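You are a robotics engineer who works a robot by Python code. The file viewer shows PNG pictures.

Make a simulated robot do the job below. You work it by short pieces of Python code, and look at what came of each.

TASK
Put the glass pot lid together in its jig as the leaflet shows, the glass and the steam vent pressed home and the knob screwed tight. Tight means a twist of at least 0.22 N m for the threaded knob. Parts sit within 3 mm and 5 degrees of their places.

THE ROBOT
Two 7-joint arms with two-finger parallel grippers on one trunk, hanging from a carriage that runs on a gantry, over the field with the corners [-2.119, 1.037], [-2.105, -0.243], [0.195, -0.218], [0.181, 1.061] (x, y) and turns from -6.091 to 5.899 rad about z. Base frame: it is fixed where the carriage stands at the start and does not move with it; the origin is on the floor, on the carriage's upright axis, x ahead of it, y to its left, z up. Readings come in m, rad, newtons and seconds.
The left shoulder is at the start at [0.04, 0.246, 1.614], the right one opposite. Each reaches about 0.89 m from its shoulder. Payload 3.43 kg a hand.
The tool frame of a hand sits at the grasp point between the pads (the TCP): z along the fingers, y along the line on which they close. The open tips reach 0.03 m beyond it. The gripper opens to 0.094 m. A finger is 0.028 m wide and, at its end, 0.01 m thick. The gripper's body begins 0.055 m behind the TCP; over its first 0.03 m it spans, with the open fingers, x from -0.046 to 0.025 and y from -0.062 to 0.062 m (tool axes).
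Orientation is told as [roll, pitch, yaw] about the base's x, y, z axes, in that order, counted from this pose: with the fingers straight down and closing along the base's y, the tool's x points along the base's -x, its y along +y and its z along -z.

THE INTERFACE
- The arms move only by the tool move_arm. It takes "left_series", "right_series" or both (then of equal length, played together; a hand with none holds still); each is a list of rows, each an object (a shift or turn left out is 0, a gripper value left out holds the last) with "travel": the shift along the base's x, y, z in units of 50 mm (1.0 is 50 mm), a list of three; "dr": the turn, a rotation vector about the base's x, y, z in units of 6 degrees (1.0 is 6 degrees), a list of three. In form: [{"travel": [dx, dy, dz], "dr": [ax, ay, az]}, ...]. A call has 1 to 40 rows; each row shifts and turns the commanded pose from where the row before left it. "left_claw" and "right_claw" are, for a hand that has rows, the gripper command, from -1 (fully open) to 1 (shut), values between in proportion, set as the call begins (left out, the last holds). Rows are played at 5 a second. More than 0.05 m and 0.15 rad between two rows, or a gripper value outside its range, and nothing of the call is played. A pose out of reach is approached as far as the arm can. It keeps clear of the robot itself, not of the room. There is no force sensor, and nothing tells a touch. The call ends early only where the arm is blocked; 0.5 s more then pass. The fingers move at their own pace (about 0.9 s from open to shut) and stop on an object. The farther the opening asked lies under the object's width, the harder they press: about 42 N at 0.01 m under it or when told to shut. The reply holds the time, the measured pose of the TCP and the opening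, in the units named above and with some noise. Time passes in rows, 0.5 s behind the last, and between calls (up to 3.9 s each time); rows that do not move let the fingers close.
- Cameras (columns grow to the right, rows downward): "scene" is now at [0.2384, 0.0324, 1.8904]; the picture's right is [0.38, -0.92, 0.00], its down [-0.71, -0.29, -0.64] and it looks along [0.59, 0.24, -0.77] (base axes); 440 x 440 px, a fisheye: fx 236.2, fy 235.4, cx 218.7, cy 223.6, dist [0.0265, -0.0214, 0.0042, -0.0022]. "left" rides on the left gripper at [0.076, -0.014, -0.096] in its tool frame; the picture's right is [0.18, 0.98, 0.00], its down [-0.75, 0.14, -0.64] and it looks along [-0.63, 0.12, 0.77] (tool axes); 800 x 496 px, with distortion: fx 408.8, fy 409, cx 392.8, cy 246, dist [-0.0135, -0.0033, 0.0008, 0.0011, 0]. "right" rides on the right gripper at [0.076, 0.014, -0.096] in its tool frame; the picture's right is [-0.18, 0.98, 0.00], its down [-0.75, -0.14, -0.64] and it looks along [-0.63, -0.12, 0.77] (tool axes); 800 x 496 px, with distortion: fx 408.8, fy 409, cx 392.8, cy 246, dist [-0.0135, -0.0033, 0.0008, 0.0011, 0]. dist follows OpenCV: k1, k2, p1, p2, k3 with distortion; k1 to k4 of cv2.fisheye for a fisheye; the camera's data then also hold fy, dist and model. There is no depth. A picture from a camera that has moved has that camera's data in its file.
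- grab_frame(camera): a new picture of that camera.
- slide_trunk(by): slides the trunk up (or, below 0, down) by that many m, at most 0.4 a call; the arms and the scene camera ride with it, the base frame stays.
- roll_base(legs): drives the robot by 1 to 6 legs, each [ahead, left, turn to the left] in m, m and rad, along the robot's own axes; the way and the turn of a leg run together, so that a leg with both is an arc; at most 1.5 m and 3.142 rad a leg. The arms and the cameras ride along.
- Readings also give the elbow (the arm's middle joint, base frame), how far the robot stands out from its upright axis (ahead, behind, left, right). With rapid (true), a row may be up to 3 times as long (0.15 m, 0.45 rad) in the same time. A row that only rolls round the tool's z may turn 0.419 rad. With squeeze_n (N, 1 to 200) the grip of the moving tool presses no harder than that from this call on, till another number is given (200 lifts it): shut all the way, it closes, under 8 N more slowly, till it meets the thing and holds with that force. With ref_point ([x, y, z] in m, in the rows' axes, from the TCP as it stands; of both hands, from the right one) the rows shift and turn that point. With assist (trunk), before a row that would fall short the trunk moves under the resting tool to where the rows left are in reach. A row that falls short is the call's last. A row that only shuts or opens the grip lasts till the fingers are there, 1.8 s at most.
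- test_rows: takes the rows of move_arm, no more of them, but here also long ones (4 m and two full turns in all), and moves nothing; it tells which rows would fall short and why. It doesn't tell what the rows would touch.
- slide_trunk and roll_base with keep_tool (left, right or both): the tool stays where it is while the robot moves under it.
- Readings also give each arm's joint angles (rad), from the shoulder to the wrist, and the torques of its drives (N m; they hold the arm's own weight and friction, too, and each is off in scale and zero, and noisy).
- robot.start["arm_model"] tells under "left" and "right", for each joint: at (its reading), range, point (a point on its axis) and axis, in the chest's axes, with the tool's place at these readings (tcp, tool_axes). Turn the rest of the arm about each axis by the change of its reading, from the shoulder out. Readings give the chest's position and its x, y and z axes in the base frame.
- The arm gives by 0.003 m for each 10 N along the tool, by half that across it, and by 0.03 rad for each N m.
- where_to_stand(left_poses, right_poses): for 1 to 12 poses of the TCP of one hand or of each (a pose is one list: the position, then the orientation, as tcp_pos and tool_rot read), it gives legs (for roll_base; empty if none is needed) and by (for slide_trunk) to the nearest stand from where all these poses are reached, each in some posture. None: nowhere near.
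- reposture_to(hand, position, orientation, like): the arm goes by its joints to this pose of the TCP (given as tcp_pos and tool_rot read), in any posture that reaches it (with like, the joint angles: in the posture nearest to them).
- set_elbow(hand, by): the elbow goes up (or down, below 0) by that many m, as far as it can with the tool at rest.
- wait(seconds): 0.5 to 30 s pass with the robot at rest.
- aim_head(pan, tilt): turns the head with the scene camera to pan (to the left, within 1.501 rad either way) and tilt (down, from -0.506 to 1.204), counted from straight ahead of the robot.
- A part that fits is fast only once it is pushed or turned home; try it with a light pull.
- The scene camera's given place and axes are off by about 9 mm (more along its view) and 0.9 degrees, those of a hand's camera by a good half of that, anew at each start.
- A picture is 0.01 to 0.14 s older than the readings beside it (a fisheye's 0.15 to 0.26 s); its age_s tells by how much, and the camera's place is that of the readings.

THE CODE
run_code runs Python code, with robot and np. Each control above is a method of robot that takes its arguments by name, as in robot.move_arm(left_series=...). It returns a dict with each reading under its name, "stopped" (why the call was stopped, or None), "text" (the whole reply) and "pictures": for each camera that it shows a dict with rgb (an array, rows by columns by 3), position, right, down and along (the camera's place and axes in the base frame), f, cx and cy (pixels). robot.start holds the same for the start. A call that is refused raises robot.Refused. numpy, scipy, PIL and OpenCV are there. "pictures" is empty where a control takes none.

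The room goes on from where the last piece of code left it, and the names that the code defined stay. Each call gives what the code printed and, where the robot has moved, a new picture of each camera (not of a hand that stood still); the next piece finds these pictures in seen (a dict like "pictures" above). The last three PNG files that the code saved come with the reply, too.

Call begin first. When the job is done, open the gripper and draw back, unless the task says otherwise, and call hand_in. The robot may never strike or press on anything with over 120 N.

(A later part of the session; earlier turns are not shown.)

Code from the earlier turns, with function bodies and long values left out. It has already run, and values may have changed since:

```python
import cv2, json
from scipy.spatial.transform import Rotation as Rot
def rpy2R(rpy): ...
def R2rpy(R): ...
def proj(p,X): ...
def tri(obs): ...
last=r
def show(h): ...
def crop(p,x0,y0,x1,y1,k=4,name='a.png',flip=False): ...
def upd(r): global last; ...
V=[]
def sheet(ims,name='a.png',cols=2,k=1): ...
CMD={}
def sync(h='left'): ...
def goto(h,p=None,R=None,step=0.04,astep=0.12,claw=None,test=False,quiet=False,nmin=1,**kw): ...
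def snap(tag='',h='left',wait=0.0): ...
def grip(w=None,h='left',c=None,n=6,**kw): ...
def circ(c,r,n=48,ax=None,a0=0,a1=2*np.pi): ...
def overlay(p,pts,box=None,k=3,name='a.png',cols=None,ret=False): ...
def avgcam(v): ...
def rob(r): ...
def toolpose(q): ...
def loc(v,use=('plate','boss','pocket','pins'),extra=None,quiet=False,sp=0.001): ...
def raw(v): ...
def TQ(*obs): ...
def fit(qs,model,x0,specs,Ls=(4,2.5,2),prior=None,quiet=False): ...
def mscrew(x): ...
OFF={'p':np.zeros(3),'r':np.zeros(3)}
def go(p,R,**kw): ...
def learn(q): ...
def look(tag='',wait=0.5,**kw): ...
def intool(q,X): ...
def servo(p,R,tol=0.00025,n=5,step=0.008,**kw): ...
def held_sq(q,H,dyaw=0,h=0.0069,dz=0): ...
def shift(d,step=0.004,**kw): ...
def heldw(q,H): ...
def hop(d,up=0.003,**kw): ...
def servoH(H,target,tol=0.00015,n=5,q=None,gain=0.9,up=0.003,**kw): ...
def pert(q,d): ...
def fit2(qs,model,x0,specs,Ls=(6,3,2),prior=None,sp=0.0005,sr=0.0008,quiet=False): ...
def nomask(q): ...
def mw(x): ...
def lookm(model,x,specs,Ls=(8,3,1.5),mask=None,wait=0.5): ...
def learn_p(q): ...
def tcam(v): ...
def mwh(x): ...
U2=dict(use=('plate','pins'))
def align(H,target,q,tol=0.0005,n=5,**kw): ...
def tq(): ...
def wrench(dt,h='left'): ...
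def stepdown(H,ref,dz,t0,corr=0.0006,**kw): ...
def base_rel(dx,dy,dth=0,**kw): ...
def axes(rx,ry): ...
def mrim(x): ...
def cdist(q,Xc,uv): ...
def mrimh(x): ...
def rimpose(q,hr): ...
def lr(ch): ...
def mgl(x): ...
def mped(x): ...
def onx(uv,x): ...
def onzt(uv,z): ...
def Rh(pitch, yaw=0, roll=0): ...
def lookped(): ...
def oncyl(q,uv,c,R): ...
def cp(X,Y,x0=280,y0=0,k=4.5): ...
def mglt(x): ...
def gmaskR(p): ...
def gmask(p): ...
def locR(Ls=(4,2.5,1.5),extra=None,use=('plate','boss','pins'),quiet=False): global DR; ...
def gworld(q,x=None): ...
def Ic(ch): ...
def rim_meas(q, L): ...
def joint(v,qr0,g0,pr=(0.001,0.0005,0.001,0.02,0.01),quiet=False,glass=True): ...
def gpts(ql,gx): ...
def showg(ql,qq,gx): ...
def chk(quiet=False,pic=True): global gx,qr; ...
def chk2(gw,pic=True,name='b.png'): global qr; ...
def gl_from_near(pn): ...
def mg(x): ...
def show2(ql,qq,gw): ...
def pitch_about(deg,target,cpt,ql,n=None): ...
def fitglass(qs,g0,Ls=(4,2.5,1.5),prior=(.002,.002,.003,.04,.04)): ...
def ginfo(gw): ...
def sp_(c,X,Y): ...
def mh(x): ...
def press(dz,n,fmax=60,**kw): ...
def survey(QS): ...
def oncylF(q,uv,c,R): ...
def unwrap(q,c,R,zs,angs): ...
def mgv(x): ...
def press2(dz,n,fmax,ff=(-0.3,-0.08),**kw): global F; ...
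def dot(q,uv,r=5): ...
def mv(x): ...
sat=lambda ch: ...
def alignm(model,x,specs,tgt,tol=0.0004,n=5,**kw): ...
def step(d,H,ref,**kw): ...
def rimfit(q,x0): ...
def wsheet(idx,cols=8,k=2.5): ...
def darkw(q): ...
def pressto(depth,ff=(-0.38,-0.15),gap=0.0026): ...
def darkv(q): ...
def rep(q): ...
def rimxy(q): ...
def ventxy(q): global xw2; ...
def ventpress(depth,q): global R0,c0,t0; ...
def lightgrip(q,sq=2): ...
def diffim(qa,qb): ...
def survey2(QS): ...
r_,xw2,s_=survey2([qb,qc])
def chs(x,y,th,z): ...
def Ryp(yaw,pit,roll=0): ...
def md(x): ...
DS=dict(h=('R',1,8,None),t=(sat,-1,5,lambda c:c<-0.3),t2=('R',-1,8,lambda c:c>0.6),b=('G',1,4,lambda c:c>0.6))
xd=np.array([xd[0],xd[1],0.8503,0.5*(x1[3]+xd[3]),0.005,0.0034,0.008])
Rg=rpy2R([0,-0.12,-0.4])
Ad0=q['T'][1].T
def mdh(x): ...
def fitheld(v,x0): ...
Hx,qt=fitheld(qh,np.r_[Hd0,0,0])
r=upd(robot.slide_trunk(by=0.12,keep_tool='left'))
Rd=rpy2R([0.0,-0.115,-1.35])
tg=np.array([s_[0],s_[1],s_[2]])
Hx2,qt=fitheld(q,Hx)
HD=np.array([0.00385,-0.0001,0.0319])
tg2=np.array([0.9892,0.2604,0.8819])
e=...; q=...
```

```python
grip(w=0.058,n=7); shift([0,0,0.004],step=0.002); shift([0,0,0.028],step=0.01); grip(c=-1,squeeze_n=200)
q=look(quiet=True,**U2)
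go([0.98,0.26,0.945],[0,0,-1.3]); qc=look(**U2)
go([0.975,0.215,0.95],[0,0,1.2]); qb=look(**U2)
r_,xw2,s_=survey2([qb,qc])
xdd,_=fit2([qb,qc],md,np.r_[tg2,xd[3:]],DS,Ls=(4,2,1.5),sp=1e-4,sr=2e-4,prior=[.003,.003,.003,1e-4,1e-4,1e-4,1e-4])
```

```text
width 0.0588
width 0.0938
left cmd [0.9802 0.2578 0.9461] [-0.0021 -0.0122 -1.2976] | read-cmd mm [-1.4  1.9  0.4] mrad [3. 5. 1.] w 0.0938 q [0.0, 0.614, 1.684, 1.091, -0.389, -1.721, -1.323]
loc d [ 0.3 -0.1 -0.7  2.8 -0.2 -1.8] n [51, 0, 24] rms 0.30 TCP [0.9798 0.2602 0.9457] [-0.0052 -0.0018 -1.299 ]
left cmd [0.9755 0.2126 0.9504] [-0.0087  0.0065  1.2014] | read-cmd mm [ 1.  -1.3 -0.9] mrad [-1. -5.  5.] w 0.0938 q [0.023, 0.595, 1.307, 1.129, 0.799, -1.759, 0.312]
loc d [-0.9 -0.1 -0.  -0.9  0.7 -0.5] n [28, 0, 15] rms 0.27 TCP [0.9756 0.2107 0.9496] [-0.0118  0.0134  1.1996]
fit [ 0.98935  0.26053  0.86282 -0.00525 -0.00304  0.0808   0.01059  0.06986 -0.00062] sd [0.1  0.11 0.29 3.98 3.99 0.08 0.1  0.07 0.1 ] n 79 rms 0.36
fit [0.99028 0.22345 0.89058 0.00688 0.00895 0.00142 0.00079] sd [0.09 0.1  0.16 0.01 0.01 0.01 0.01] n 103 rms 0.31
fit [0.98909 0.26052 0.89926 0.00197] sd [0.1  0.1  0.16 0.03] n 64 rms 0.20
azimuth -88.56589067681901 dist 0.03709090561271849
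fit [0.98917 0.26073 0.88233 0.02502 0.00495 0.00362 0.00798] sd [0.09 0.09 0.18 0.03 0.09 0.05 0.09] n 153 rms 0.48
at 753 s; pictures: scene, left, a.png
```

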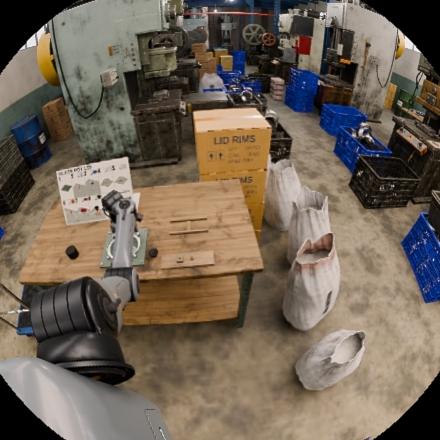

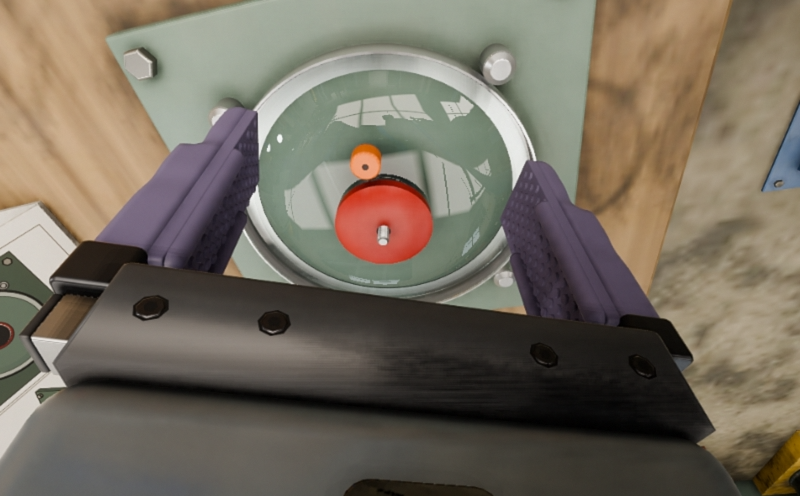

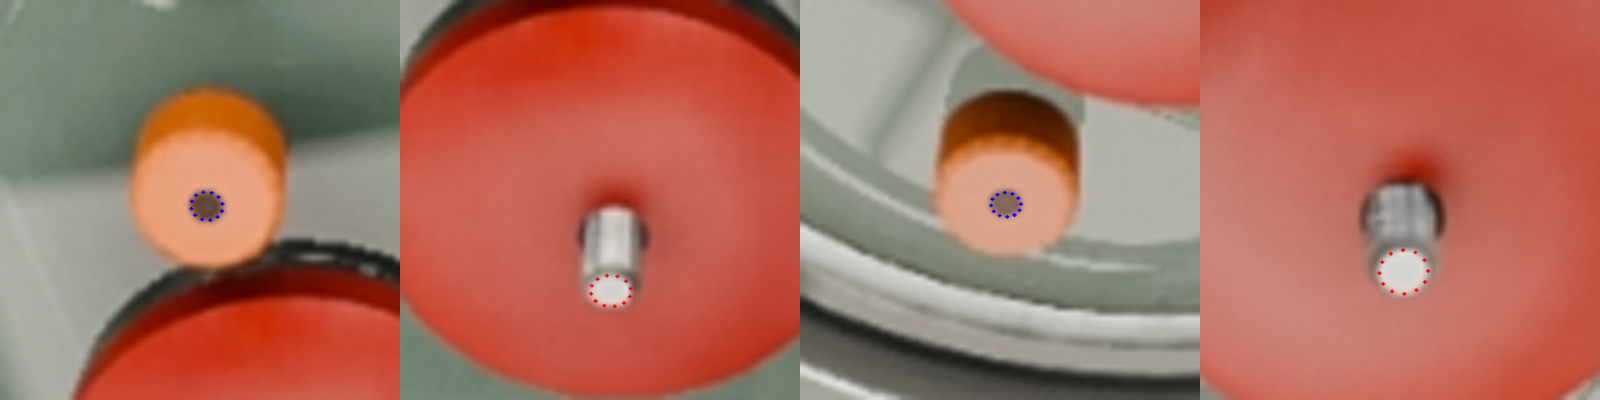

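```python
OFF['p']=np.zeros(3); OFF['r']=np.zeros(3)
goto('left',[0.97,0.13,0.955],[0,-0.1,1.0],step=0.03)
r=upd(robot.slide_trunk(by=0.05,keep_tool='left')); sync()
QK=[]
for p,R in [([0.95,0.085,0.945],rpy2R([0,-0.1,1.4])),([0.93,0.10,0.945],rpy2R([0,-0.15,0])),([0.885,0.085,0.93],rpy2R([0,-0.75,0.1])),([0.94,0.125,0.945],rpy2R([0,-0.1,-1.3]))]:
    goto('left',[p[0],p[1],max(p[2],0.945)],R,quiet=True); goto('left',p,R); QK.append(raw(snap('knob',wait=0.5)))
ims=[]
for qq in QK:
    c=proj(qq,[0.943,0.105,0.87]).astype(int); print(c); c[1]=max(c[1],85)
    im=overlay(qq,[],(c[0]-95,c[1]-85,c[0]+95,c[1]+85),k=4,ret=True); ims.append((255*(im/255.)**0.6).astype(np.uint8))
sheet(ims,cols=2)
```

```text
left cmd [0.97  0.13  0.955] [ 0.  -0.1  1. ] | read-cmd mm [ 1.  -0.5 -2.8] mrad [-1. -5. -3.] w 0.0938 q [0.009, 0.51, 1.051, 1.304, 0.813, -1.775, 0.346]
left cmd [0.95  0.085 0.945] [ 0.  -0.1  1.4] | read-cmd mm [-1.6  0.1  1. ] mrad [ 5. -2. -0.] w 0.0938 q [0.106, 0.466, 0.927, 1.162, 1.059, -1.662, 0.597]
left cmd [0.93  0.1   0.945] [-0.   -0.15  0.  ] | read-cmd mm [-1.  -1.4  1.5] mrad [-2. -2.  3.] w 0.0938 q [0.072, 0.223, 1.241, 1.501, 0.367, -1.583, -0.363]
left cmd [0.885 0.085 0.93 ] [ 0.   -0.75  0.1 ] | read-cmd mm [-0.4  0.   1.1] mrad [ 2. -4.  4.] w 0.0938 q [-0.255, -0.12, 1.035, 1.812, 0.152, -0.86, 0.227]
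left cmd [0.94  0.125 0.945] [ 0.  -0.1 -1.3] | read-cmd mm [-2.6  0.2  2.6] mrad [-5. -4. -4.] w 0.0938 q [0.136, 0.515, 1.677, 1.07, -1.412, -1.656, -0.305]
[404 141]
[402 122]
[418 118]
[384 139]
at 769 s; pictures: scene, right, left, a.png
```

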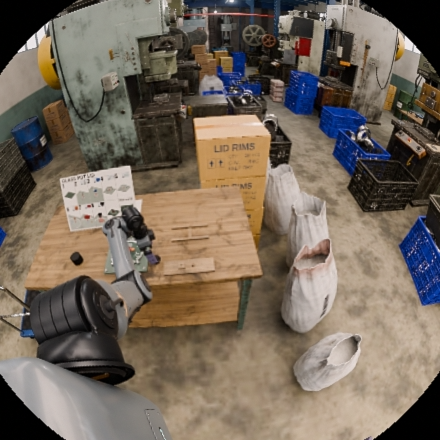

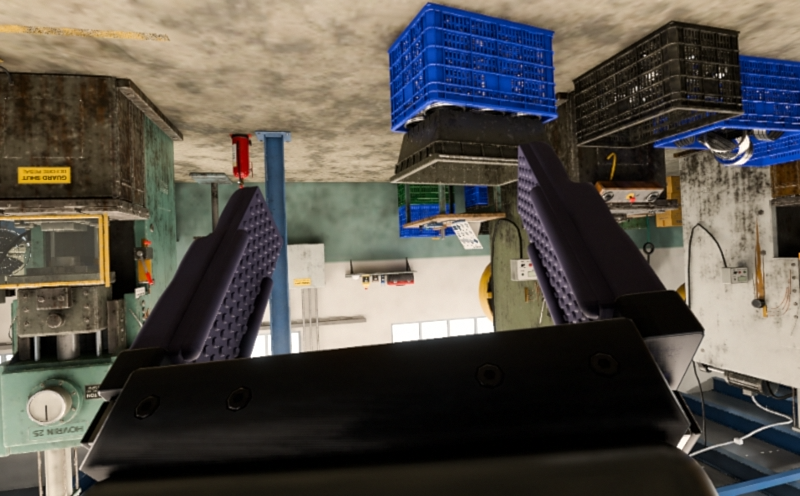

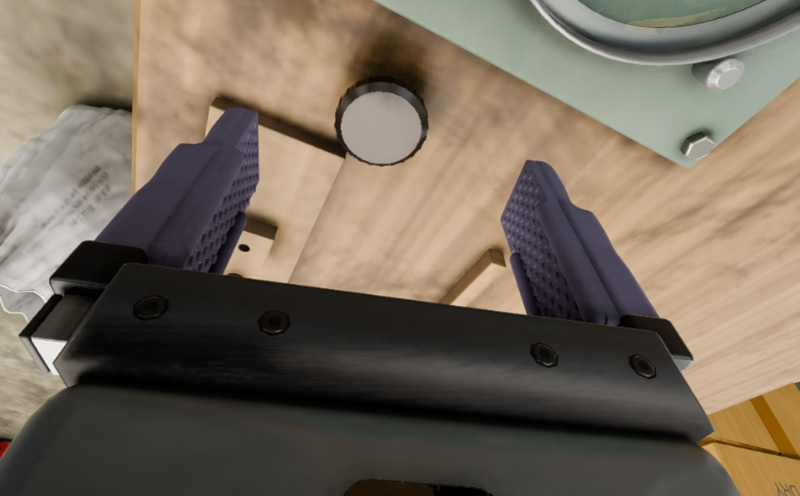

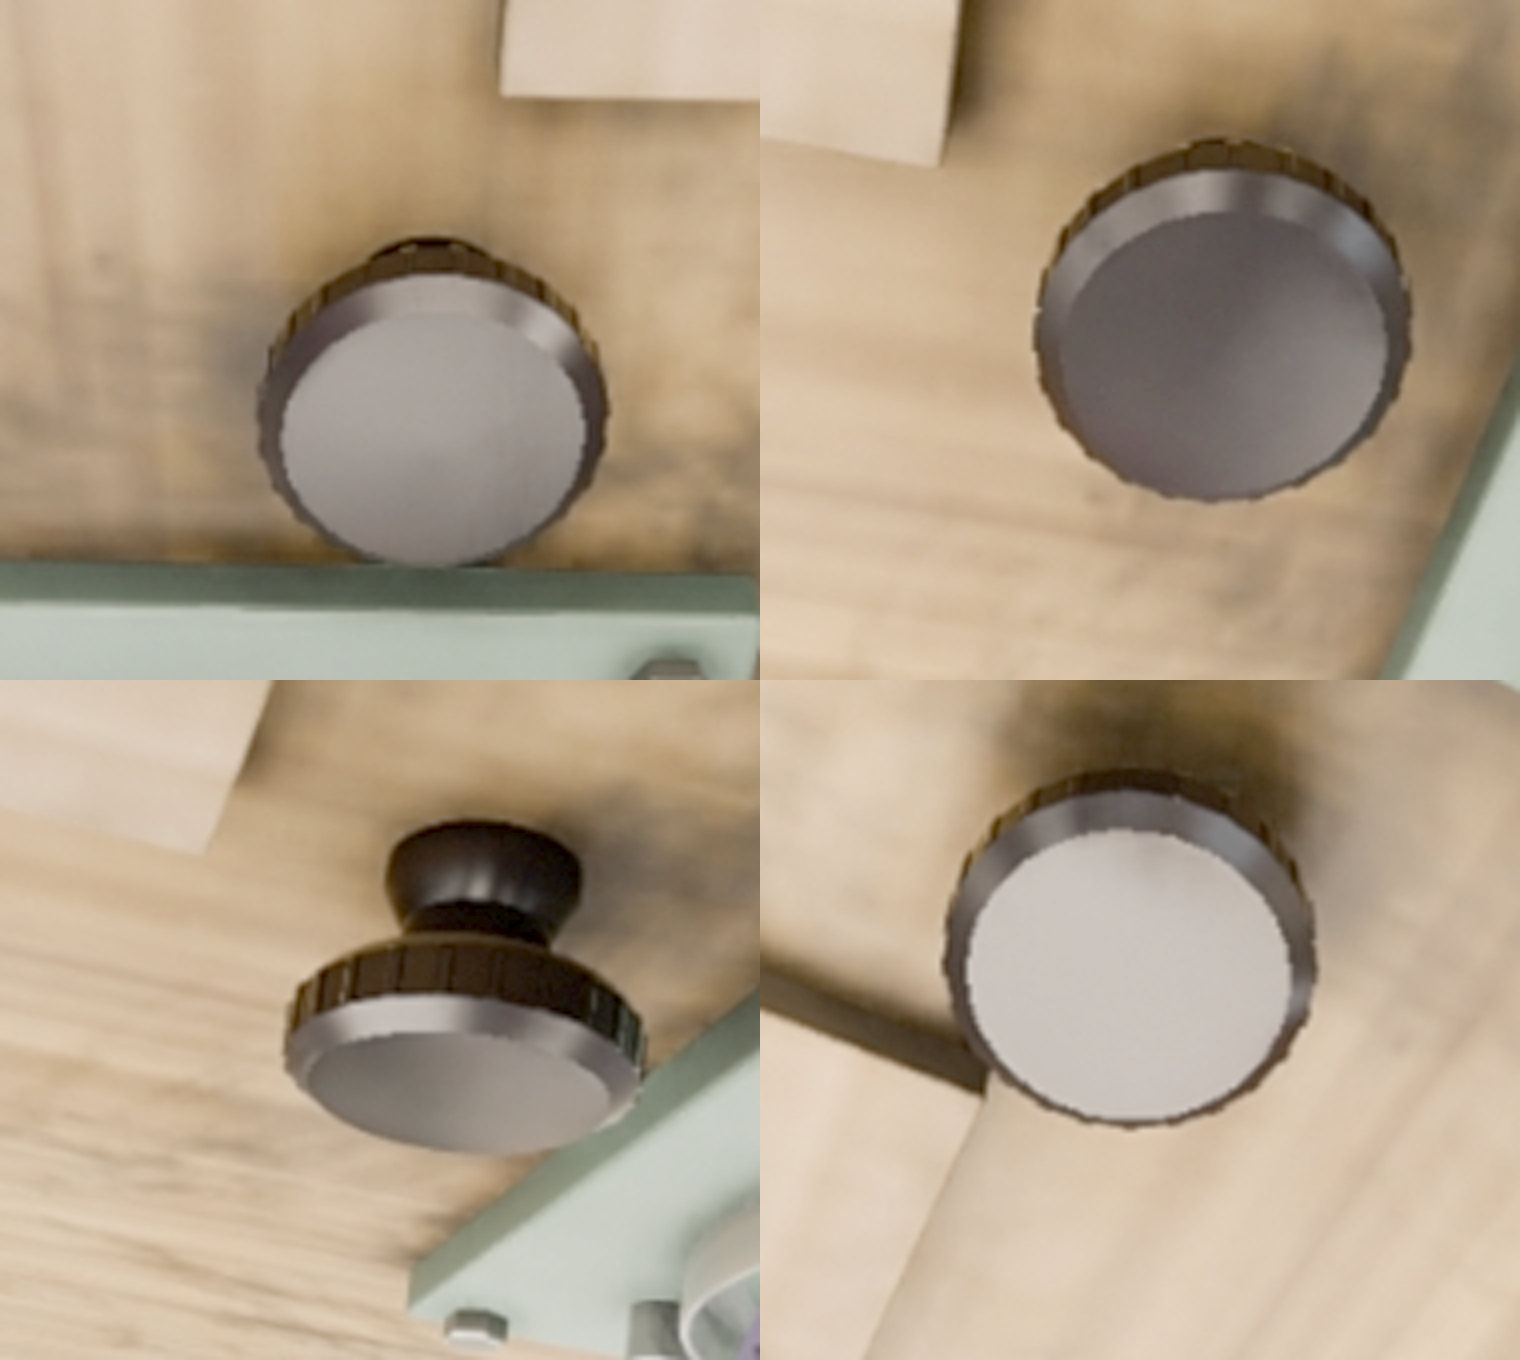

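```python
cs=[(404,141),(402,122),(418,118),(384,139)]; px=[(434,440),(1224-760,354),(460,1092-680),(1129-760,976-680)]
QKj=[loc(v,**U2) for v in V[-4:]]
for a,b in zip(QK,QKj): print((b['T'][0]-a['T'][0])*1000)
obs=[(qq,np.array(c)-[95,85]+(np.array(p)+0.5)/4-0.5) for qq,c,p in zip(QKj,cs,px)]
X,e=tri(obs); print(X,e)
def mk(x): # x,y,ztop,R1,R2,d2,d3,R3,H
    c=lambda d:[x[0],x[1],x[2]-d]
    return dict(top=circ(c(0),x[3],48),bt=circ(c(x[5]),x[4],48),bb=circ(c(x[6]),x[4],48),side=circ(c(x[5]),x[4],48),ft=circ(c(x[8]),x[7],36))
xk0=np.array([X[0],X[1],X[2],0.0175,0.0208,0.0035,0.010,0.0125,X[2]-0.8503])
ims=[]
for qq in QKj:
    c=proj(qq,[0.943,0.105,0.87]).astype(int); M=mk(xk0)
    im=overlay(qq,[M['top'][0],M['bt'][0],M['bb'][0],M['ft'][0]],(c[0]-75,c[1]-65,c[0]+75,c[1]+65),k=5,ret=True); ims.append((255*(im/255.)**0.6).astype(np.uint8))
sheet(ims,cols=2)
```

```text
loc d [ 0.2 -0.5 -0.5 -0.7  0.1 -0.5] n [11, 28, 4] rms 0.33 TCP [0.9488 0.0843 0.9452] [ 0.0002 -0.0978  1.398 ]
loc d [-0.7  0.2 -0.4 -0.2  2.1 -1.7] n [21, 56, 16] rms 0.36 TCP [0.928  0.0995 0.9461] [-0.002  -0.144   0.0018]
loc d [-0.4  0.8 -1.2  0.4  4.  -1.6] n [12, 57, 24] rms 0.43 TCP [0.8833 0.0851 0.9297] [ 0.0033 -0.7436  0.0998]
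loc d [ 0.1 -0.1 -0.4  0.5  0.2 -1.4] n [44, 0, 11] rms 0.28 TCP [0.9379 0.125  0.9466] [ 0.0022 -0.1003 -1.3049]
[ 0.2777 -0.5293 -0.5357]
[-0.9072  0.0418 -0.6068]
[-0.4615  0.575  -1.6513]
[-0.0412 -0.0928 -0.4194]
[0.937  0.1137 0.8765] [array([0.1, 0.7]), array([0.4, 0.5]), array([-1.3, -0.6]), array([-0.2, -0.5])]
at 769 s; pictures: a.png
```

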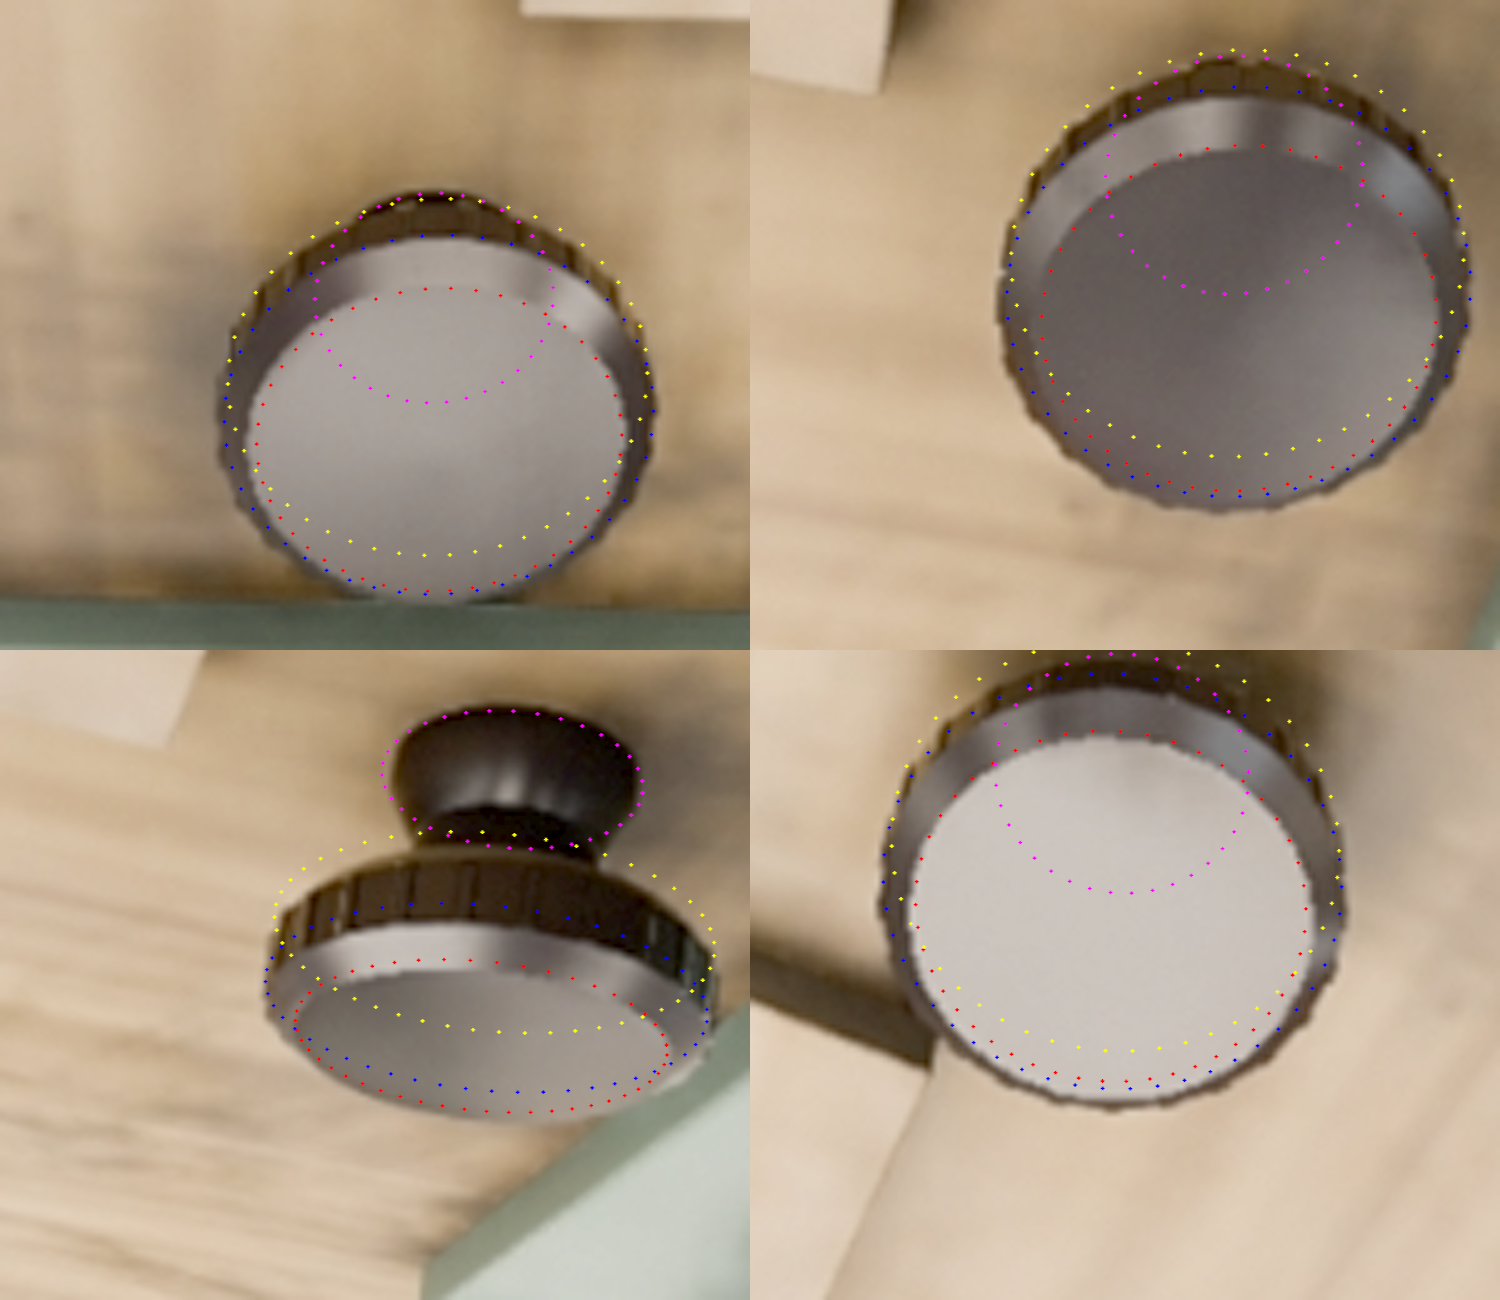

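```python
KS=dict(top=('B',0,4,None),bt=('B',-1,6,lambda c:c>0.4),side=('R',1,8,lambda c:c<-0.2),bb=('R',1,5,lambda c:(c>0.2)&(c<0.85)))
xk0=np.array([0.937,0.1137,0.8778,0.018,0.021,0.003,0.009,0.012,0.0275])
xk,QKf=fit2(QKj,mk,xk0,KS,Ls=(3,2,1.5),sp=3e-4,sr=1e-3,prior=[.003,.003,.003,.002,.002,.002,.002,1e-4,1e-4])
xk[8]=xk[2]-0.8503
ims=[]
for qq in QKf:
    c=proj(qq,[0.937,0.1137,0.868]).astype(int); M=mk(xk)
    im=overlay(qq,[M['top'][0],M['bt'][0],M['bb'][0],M['ft'][0]],(c[0]-75,c[1]-65,c[0]+75,c[1]+65),k=5,ret=True); ims.append((255*(im/255.)**0.6).astype(np.uint8))
sheet(ims,cols=2); print(xk)
```

```text
fit [0.9373  0.11345 0.87754 0.018   0.02102 0.0025  0.0083  0.012   0.0275 ] sd [0.22 0.19 0.29 0.04 0.04 0.06 0.12 0.1  0.1 ] n 361 rms 0.40
[0.9373 0.1134 0.8775 0.018  0.021  0.0025 0.0083 0.012  0.0272]
at 769 s; pictures: a.png
```

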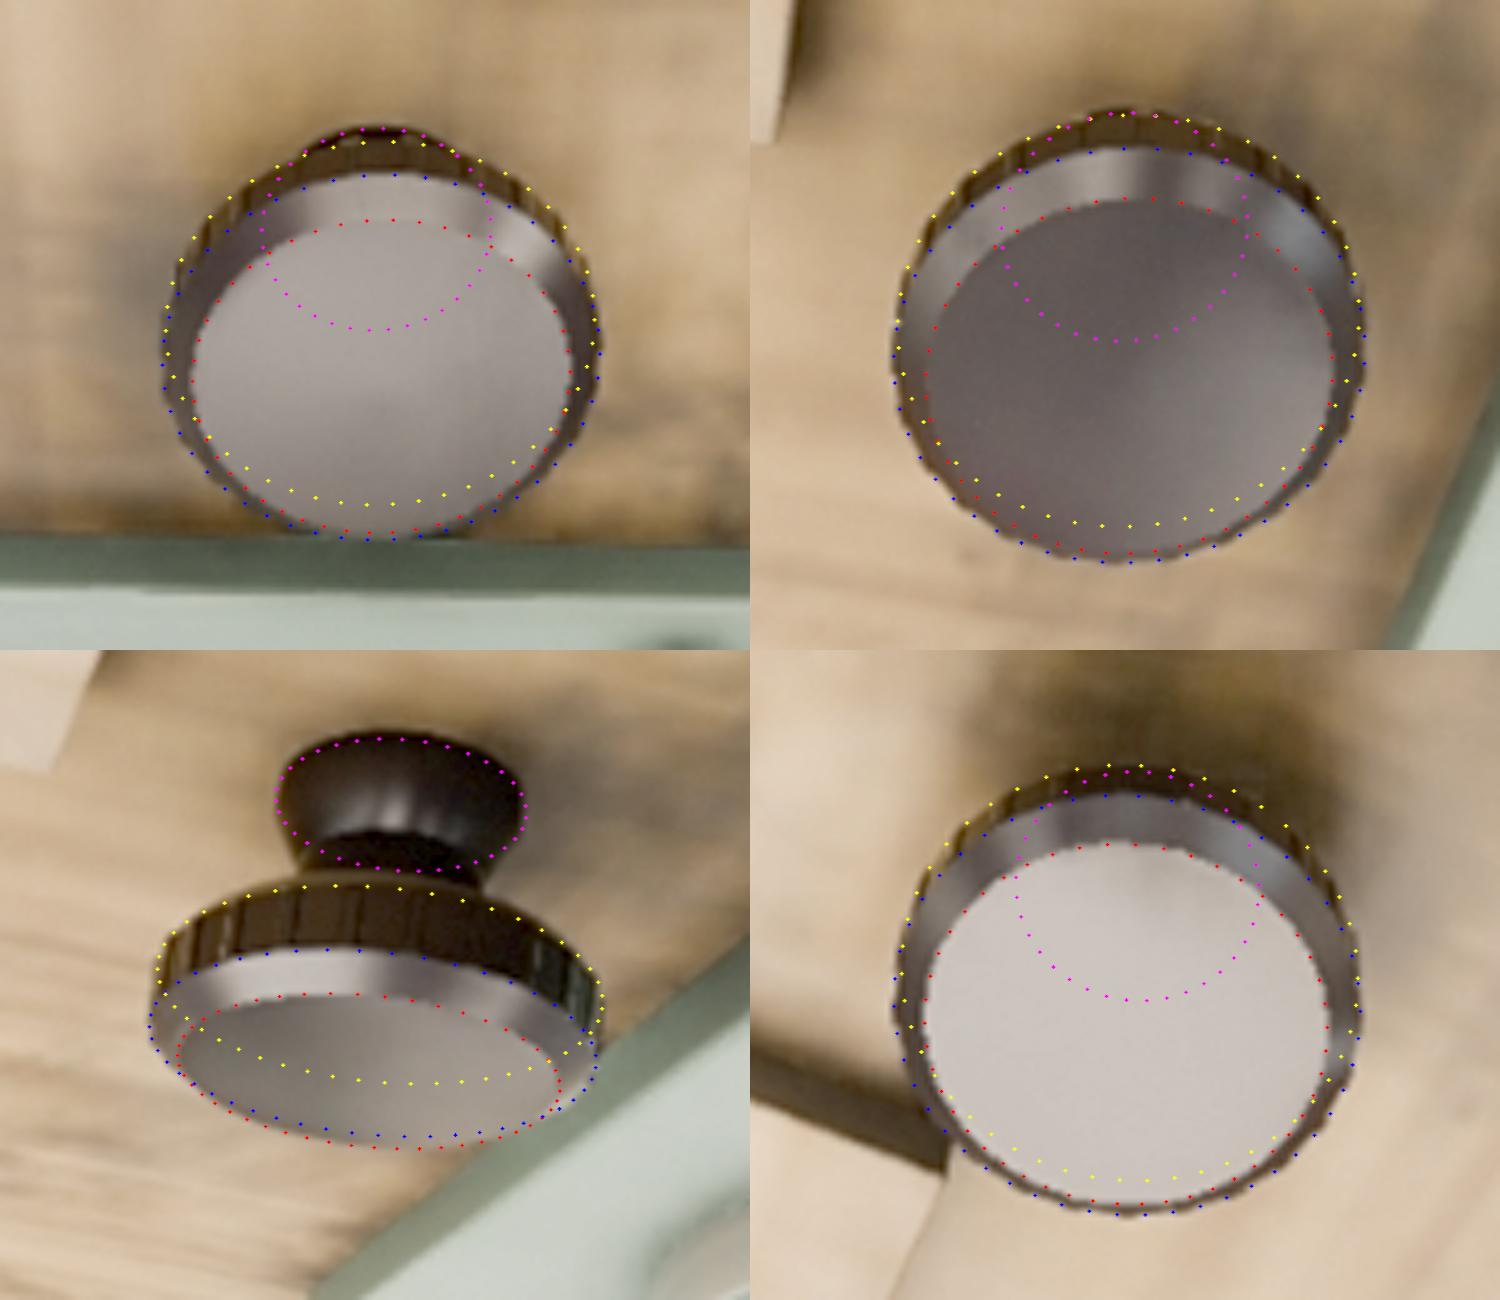

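```python
OFF['p']=np.zeros(3); OFF['r']=np.zeros(3)
goto('left',[0.937,0.1134,0.935],[0,0,0.3]); grip(w=0.056)
q=look(**U2)
go([0.9373,0.1134,0.915],[0,0,0.3],step=0.01)
q=lookm(mk,xk,KS,Ls=(6,3,1.5),mask='none'); print(q['T'][0],np.degrees(R2rpy(q['T'][1])).round(2))
go([0.9373,0.1134,0.897],[0,0,0.3],step=0.006)
q=alignm(mk,xk,KS,[xk[0],xk[1],0.8945],tol=0.0004,n=6,mask='none',Ls=(4,2.5,1.5))
M=mk(xk); c=proj(q,xk[:3]).astype(int); overlay(q,[M['top'][0],M['bt'][0],M['bb'][0]],(c[0]-130,c[1]-95,c[0]+130,c[1]+75),k=5); show('left')
```

```text
left cmd [0.937  0.1134 0.935 ] [0.  0.  0.3] | read-cmd mm [-2.4 -0.3  1.7] mrad [2. 3. 2.] w 0.0938 q [0.094, 0.342, 1.417, 1.312, -0.456, -1.677, 0.579]
width 0.0561
loc d [-0.   0.  -0.4 -0.3  0.8 -0.7] n [14, 25, 22] rms 0.23 TCP [0.9352 0.1128 0.9361] [0.0036 0.0083 0.3004]
left cmd [0.9391 0.114  0.9139] [-0.0036 -0.0083  0.2996] | read-cmd mm [-1.3  0.3  2.5] mrad [4. 3. 3.] w 0.0561 q [0.073, 0.353, 1.398, 1.25, -0.442, -1.606, 0.581]
[0.9376 0.1144 0.9165] [ 0.09 -0.11 17.26]
left cmd [0.9388 0.113  0.8944] [-0.0036 -0.0083  0.2996] | read-cmd mm [-2.   1.8  2.5] mrad [4. 3. 3.] w 0.0561 q [0.056, 0.358, 1.374, 1.192, -0.422, -1.545, 0.586]
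 err mm [ 0.08 -0.37  2.11] deg [ 0.07 -0.08 17.28] true-cmd [-1.44  0.1   2.17]
 err mm [-0.01 -0.46 -0.12] deg [ 0.09 -0.07 17.27] true-cmd [-1.49 -0.18  2.04]
 err mm [-0.12 -0.54 -0.11] deg [ 0.09 -0.06 17.27] true-cmd [-1.61 -0.72  2.  ]
 err mm [ 0.06  0.56 -0.23] deg [ 0.06 -0.06 17.27] true-cmd [-1.49 -0.17  1.83]
 err mm [-0.08 -0.52 -0.13] deg [ 0.06 -0.06 17.26] true-cmd [-1.6  -0.68  1.81]
 err mm [-0.1  -0.47 -0.18] deg [ 0.09 -0.06 17.26] true-cmd [-1.66 -1.15  1.7 ]
left pos [0.9372, 0.1127, 0.8958] rot [0.001, -0.007, 0.303] w 0.0561 
   q [0.054, 0.358, 1.372, 1.187, -0.421, -1.538, 0.586] tq [3.77, 16.31, 0.55, 7.93, -0.06, -0.06, -0.07] elbow [0.5794, 0.0965, 1.1238]
at 782 s; pictures: scene, left, a.png
```

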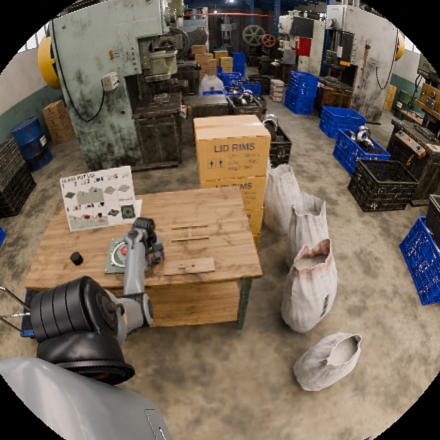

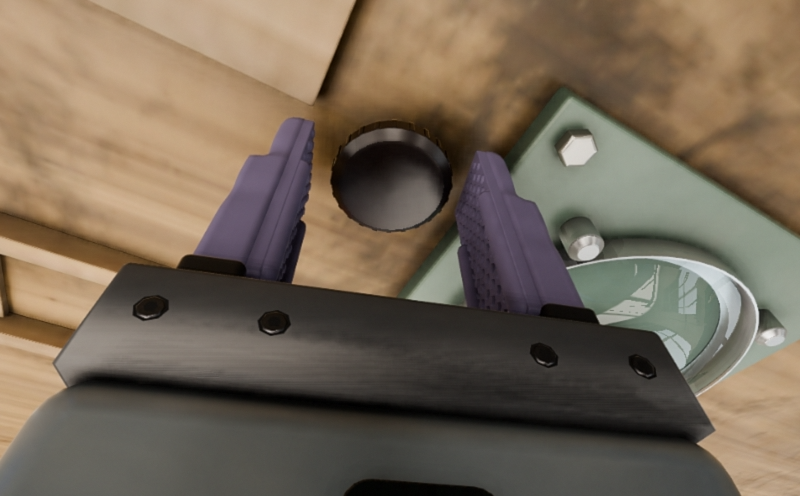

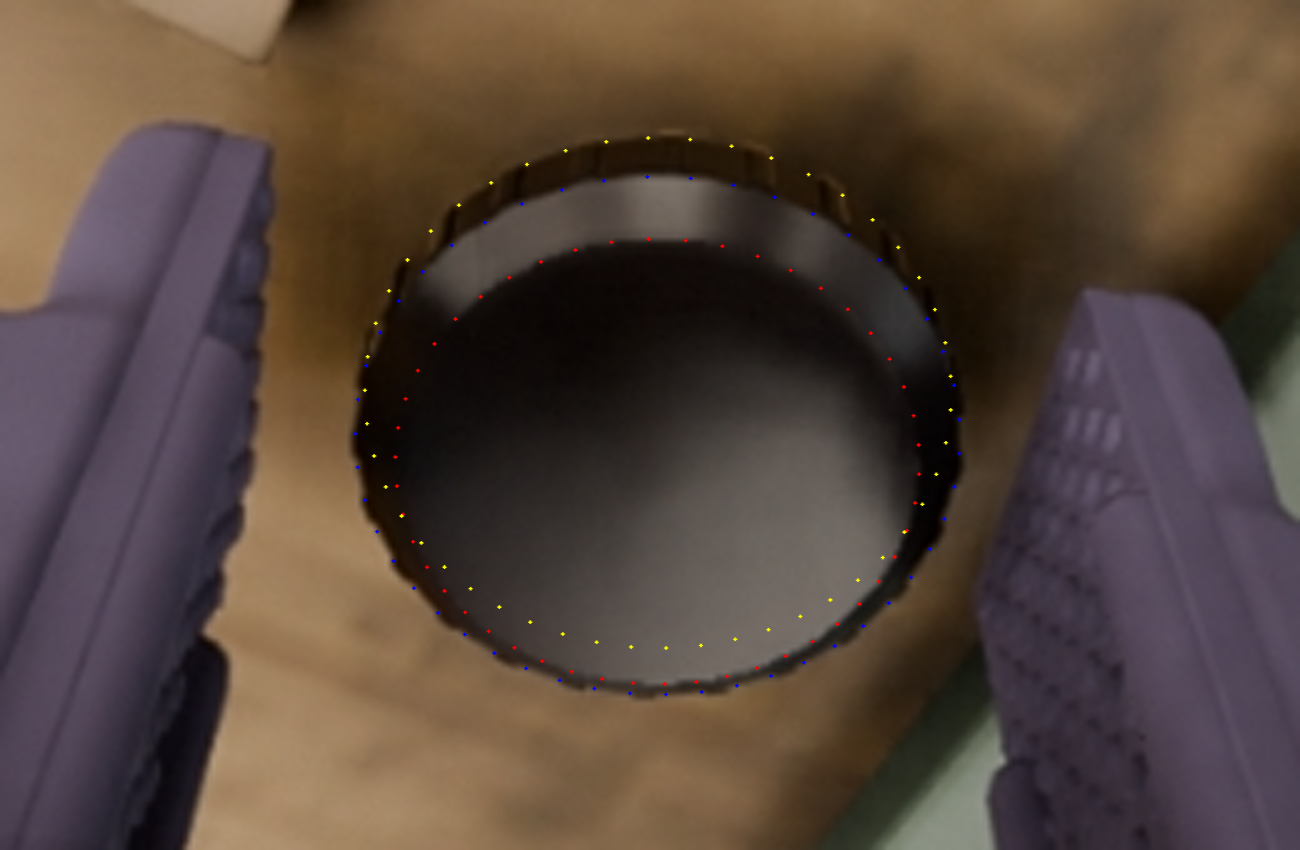

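```python
qpre=q; Hk0=intool(q,xk[:3]); Ak0=q['T'][1].T; print(Hk0)
grip(w=0.046,n=4); grip(c=1,n=9,squeeze_n=20)
shift([0,0,0.004],step=0.002); shift([0,0,0.05],step=0.012)
qh=raw(snap('kh',wait=0.5)); print(last['left_grip_width'])
def mkh(x):
    A=Rot.from_rotvec([x[3],x[4],0]).as_matrix()@np.diag([-1,1,-1.]); n=A[:,2]; c=lambda d:np.array(x[:3])-n*d
    return dict(top=circ(c(0),xk[3],48,ax=A),bt=circ(c(xk[5]),xk[4],48,ax=A),bb=circ(c(xk[6]),xk[4],48,ax=A),side=circ(c(xk[5]),xk[4],48,ax=A))
def fitk(v,x0,pz=0.0005,quiet=False):
    qt=tcam(v); nomask(qt); m=qt['mask'].astype(np.uint8)
    cv2.fillPoly(m,[np.array([(200,300),(240,140),(290,110),(337,115),(336,180),(315,300)],np.int32),np.array([(452,145),(490,140),(600,300),(435,300),(435,205)],np.int32)],1); qt['mask']=m>0
    S=dict(top=('B',0,3,None),bt=('B',-1,5,lambda c:c>0.4),side=('R',1,6,lambda c:c<-0.2),bb=('R',1,5,lambda c:(c>0.2)))
    x,_=fit2([qt],mkh,x0,S,Ls=(4,2.5,1.5),sp=1e-6,sr=1e-6,prior=[.002,.002,pz,.02,.02],quiet=quiet); return x,qt
Kx,qt=fitk(qh,np.r_[Hk0,0,0])
M=mkh(Kx); c=proj(qt,Kx[:3]).astype(int); overlay(qt,[M['top'][0],M['bt'][0],M['bb'][0]],(c[0]-130,c[1]-95,c[0]+130,c[1]+75),k=5)
```

```text
[-0.      0.0004  0.0168]
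width 0.0462
width 0.04
0.04
fit [-0.00004 -0.00003  0.0168  -0.00245  0.00751] sd [0.15 0.06 0.27 6.51 5.57] n 81 rms 0.53
at 789 s; pictures: scene, left, a.png
```

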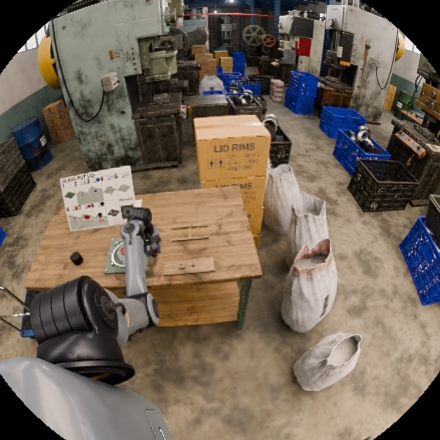

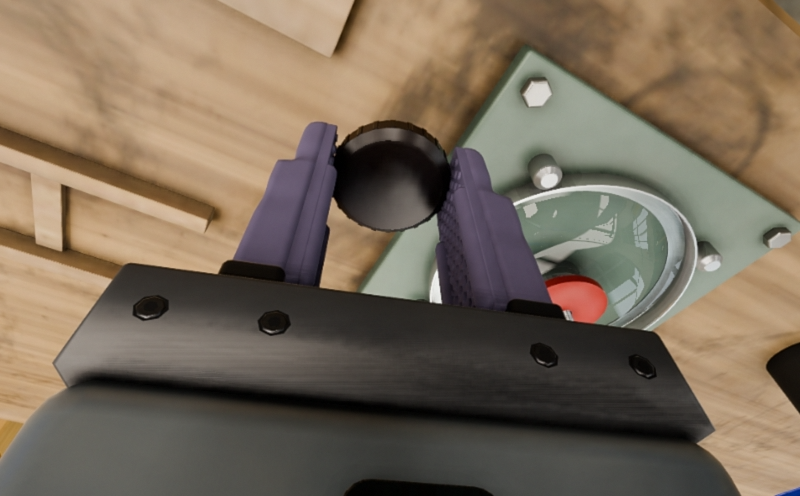

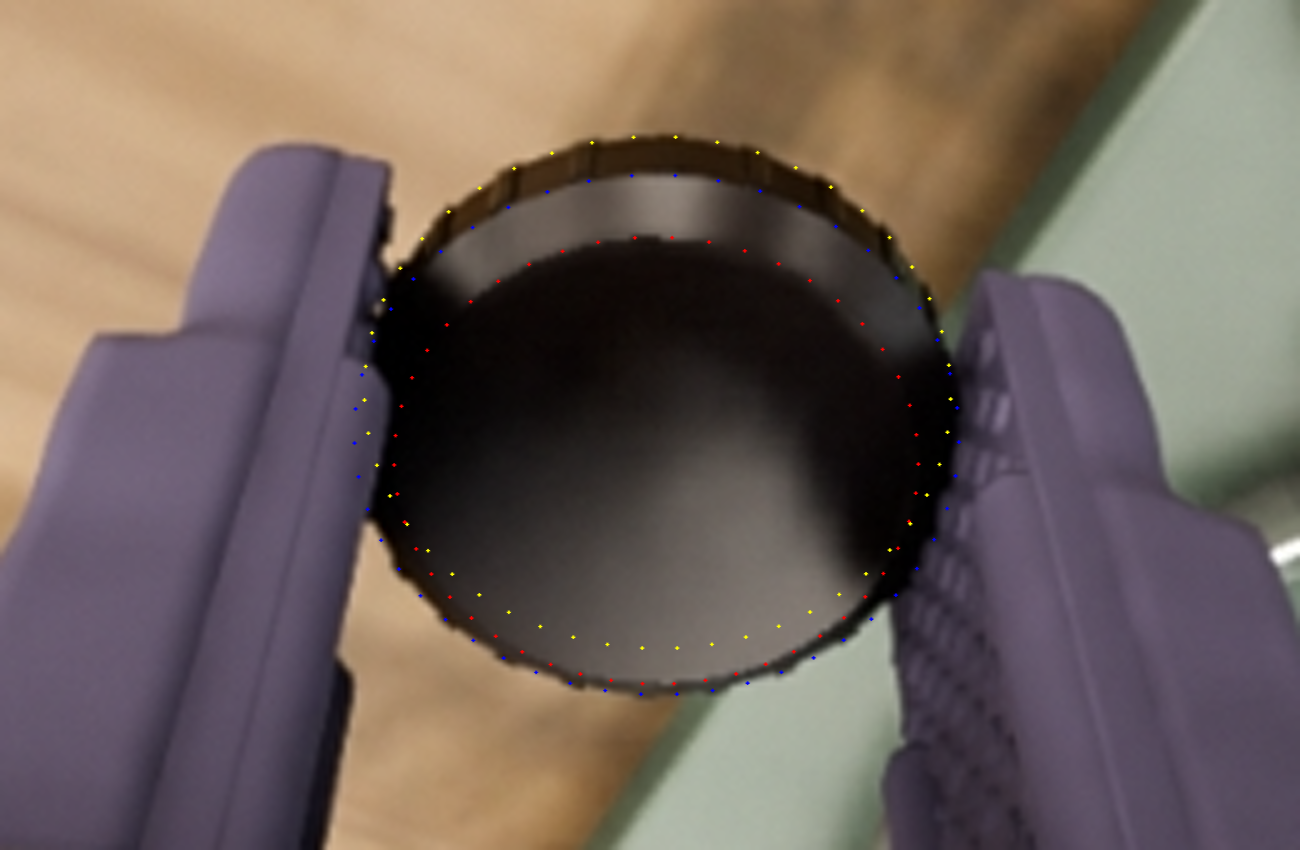

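```python
HK=np.array([0,0,0.0168+0.0273]); tg=s_[:3].copy(); tg[2]=0.8992
OFF['p']=np.zeros(3); OFF['r']=np.zeros(3)
goto('left',[0.95,0.14,0.96],[0,0,0.3],quiet=True)
go(tg+[0,0,0.0441+0.015],[0,0,0.3],step=0.025); q=look(**U2)
go(tg+[0,0,0.0441+0.015],[0,0,0.3]); q=look(**U2)
def turn(a,d=(0,0,0),astep=0.12,**kw):
    p,R=CMD['left']; return goto('left',p+np.array(d),R@Rot.from_euler('z',a).as_matrix(),astep=astep,step=0.004,quiet=True,**kw)
def axis(q): return np.degrees(-q['T'][1][:2,2])
for i in range(4):
    turn(-0.55); q=loc(snap('t',wait=0.5),quiet=True,**U2)
    print('e',((heldw(q,HK)-tg)*1000).round(2),'axis',axis(q).round(2),'yaw %.2f'%R2rpy(q['T'][1])[2],np.round(last['left_joint angles'],2),tq()[4:])
```

```text
left cmd [0.9891 0.2605 0.9583] [0.  0.  0.3] | read-cmd mm [-2.2 -0.7  3.2] mrad [ 2. -6.  1.] w 0.04 q [-0.045, 0.641, 1.653, 0.944, -0.431, -1.581, 0.346]
loc d [-0.8  0.4  0.3  0.5  3.4 -1.2] n [64, 0, 30] rms 0.30 TCP [0.9858 0.2599 0.9611] [0.0027 0.0039 0.2994]
left cmd [0.9924 0.2611 0.9555] [-0.0027 -0.0039  0.3006] | read-cmd mm [-2.3  0.6  2.5] mrad [ 3. -1.  0.] w 0.04 q [-0.051, 0.654, 1.646, 0.913, -0.422, -1.562, 0.344]
loc d [-0.8 -0.6  0.5 -0.1  3.4 -1.1] n [64, 0, 29] rms 0.31 TCP [0.9889 0.2608 0.958 ] [0.0017 0.004  0.2992]
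e [ 1.49 -0.61 13.96] axis [-0.62  0.07] yaw 0.85 [-0.02  0.63  1.61  0.95 -0.15 -1.57  0.65] [-0.14 -0.05 -0.1 ]
e [ 2.3  -1.25 14.24] axis [-0.63 -0.02] yaw 1.40 [ 0.01  0.63  1.56  0.95  0.13 -1.57  0.95] [-0.12 -0.06 -0.12]
e [ 2.65 -0.97 13.83] axis [-0.69  0.18] yaw 1.95 [ 0.03  0.64  1.54  0.93  0.33 -1.56  1.32] [-0.19 -0.06 -0.12]
e [ 3.57 -0.92 13.61] axis [-0.86  0.28] yaw 2.49 [ 0.07  0.68  1.51  0.87  0.6  -1.53  1.62] [-0.17 -0.02 -0.12]
at 800 s; pictures: scene, left
```

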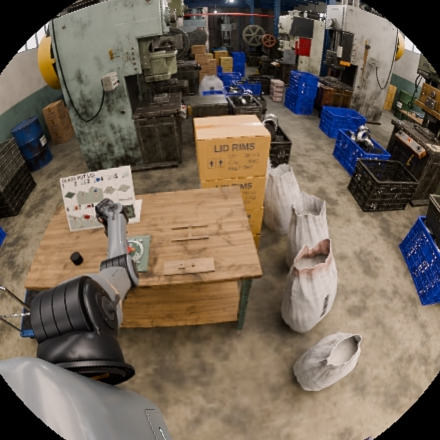

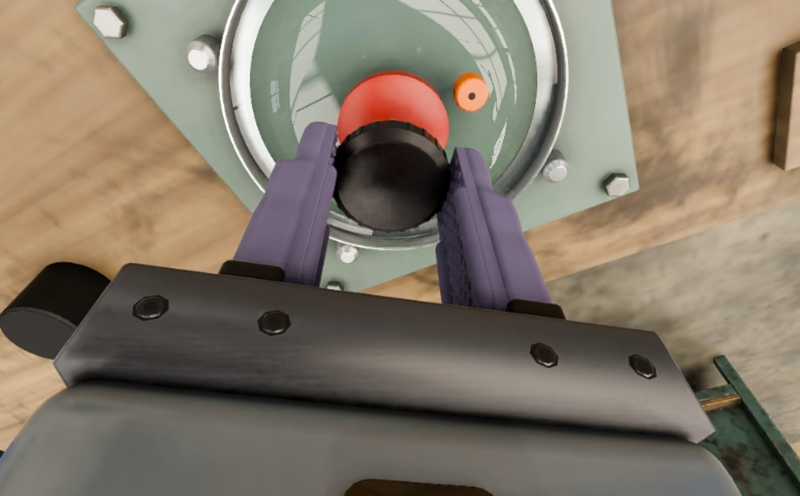

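```python
def level(q,gain=1.0):
    n=-q['T'][1][:,2]; c=np.cross(n,[0,0,1.])*gain
    p,R=CMD['left']; Rn=Rot.from_rotvec(c).as_matrix(); dfoot=Rn@q['T'][1]@HK-q['T'][1]@HK
    return Rn@R,dfoot
for i,h in enumerate((0.008,0.003)):
    Rn,df=level(q); e=heldw(q,HK)-tg+df
    goto('left',CMD['left'][0]-e+[0,0,h],Rn,step=0.005,quiet=True); q=loc(snap('t',wait=0.5),quiet=True,**U2)
    print('e',((heldw(q,HK)-tg)*1000).round(2),'axis',axis(q).round(2))
q=align(HK,tg+[0,0,0.002],q,tol=0.0004,n=6,**U2); print(axis(q))
t0=tq(); off0=q['T'][0]-q['cmd'][0]; print(t0)
```

```text
e [0.57 0.88 8.27] axis [-0.43 -0.21]
e [-0.51  0.02  3.64] axis [0.06 0.29]
 err mm [-0.51  0.02  1.64] deg [  0.3    0.77 142.9 ] true-cmd [-0.62 -0.32  2.31]
 err mm [ 0.52 -0.01 -0.17] deg [  0.26   0.75 142.91] true-cmd [-0.1  -0.38  2.14]
 err mm [-0.61  0.12 -0.38] deg [  0.31   0.75 142.91] true-cmd [-0.69 -0.23  1.85]
 err mm [-0.52  0.11 -0.28] deg [  0.27   0.75 142.91] true-cmd [-1.22 -0.19  1.76]
 err mm [ 0.33 -1.09 -0.35] deg [  0.22   0.72 142.9 ] true-cmd [-0.89 -1.39  1.55]
 err mm [-0.86  0.01  0.18] deg [  0.3    0.77 142.91] true-cmd [-1.91 -1.31  1.91]
[0.0672 0.2952]
[ 1.39 21.82 -0.46  7.74 -0.09 -0.04 -0.09]
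at 807 s; pictures: scene, left
```

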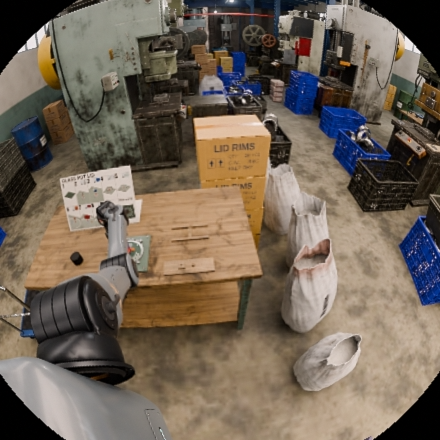

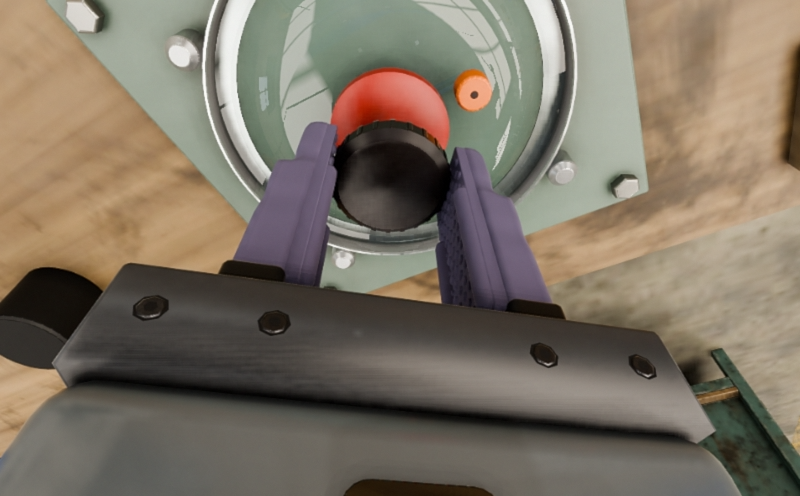

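```python
e=heldw(q,HK)-tg
for i in range(14):
    q,e,g=step(np.r_[np.clip(-e[:2]*0.5,-0.0004,0.0004),-0.001],HK,tg,**U2)
    if g[2]>0.0017 and wrench(tq()-t0)[2]>2: break
Kx2,qt=fitk(q,Kx)
```

```text
e [0.24 0.89 1.13] give [ 0.68  0.85 -0.06] F [ 0.9  0.8 -0.3] w 0.04
 e [ 0.03 -0.21 -0.01] give [ 0.58  0.14 -0.19] F [ 0.6  0.4 -0.4] w 0.04
 e [ 0.12 -0.25 -1.  ] give [ 0.67 -0.02 -0.18] F [ 1.1  1.1 -0.4] w 0.04
 e [ 0.14 -0.16 -2.16] give [ 0.78 -0.   -0.34] F [ 0.9  0.6 -0.6] w 0.04
 e [-0.04  0.06 -3.39] give [ 0.76  0.22 -0.57] F [ 0.2 -1.  -0.1] w 0.04
 e [-0.03 -0.02 -3.42] give [0.7  0.08 0.4 ] F [ 1.   0.2 -0.2] w 0.04
 e [ 0.09 -0.13 -3.5 ] give [ 0.83 -0.1   1.32] F [1.5 0.7 1.7] w 0.04
 e [ 0.42 -0.06 -3.57] give [ 1.26 -0.05  2.25] F [-0.7  0.3  4.8] w 0.04
fit [-0.00003 -0.00006  0.01676 -0.00348  0.00746] sd [0.13 0.05 0.26 6.52 5.58] n 76 rms 0.45
at 815 s; pictures: scene, left
```

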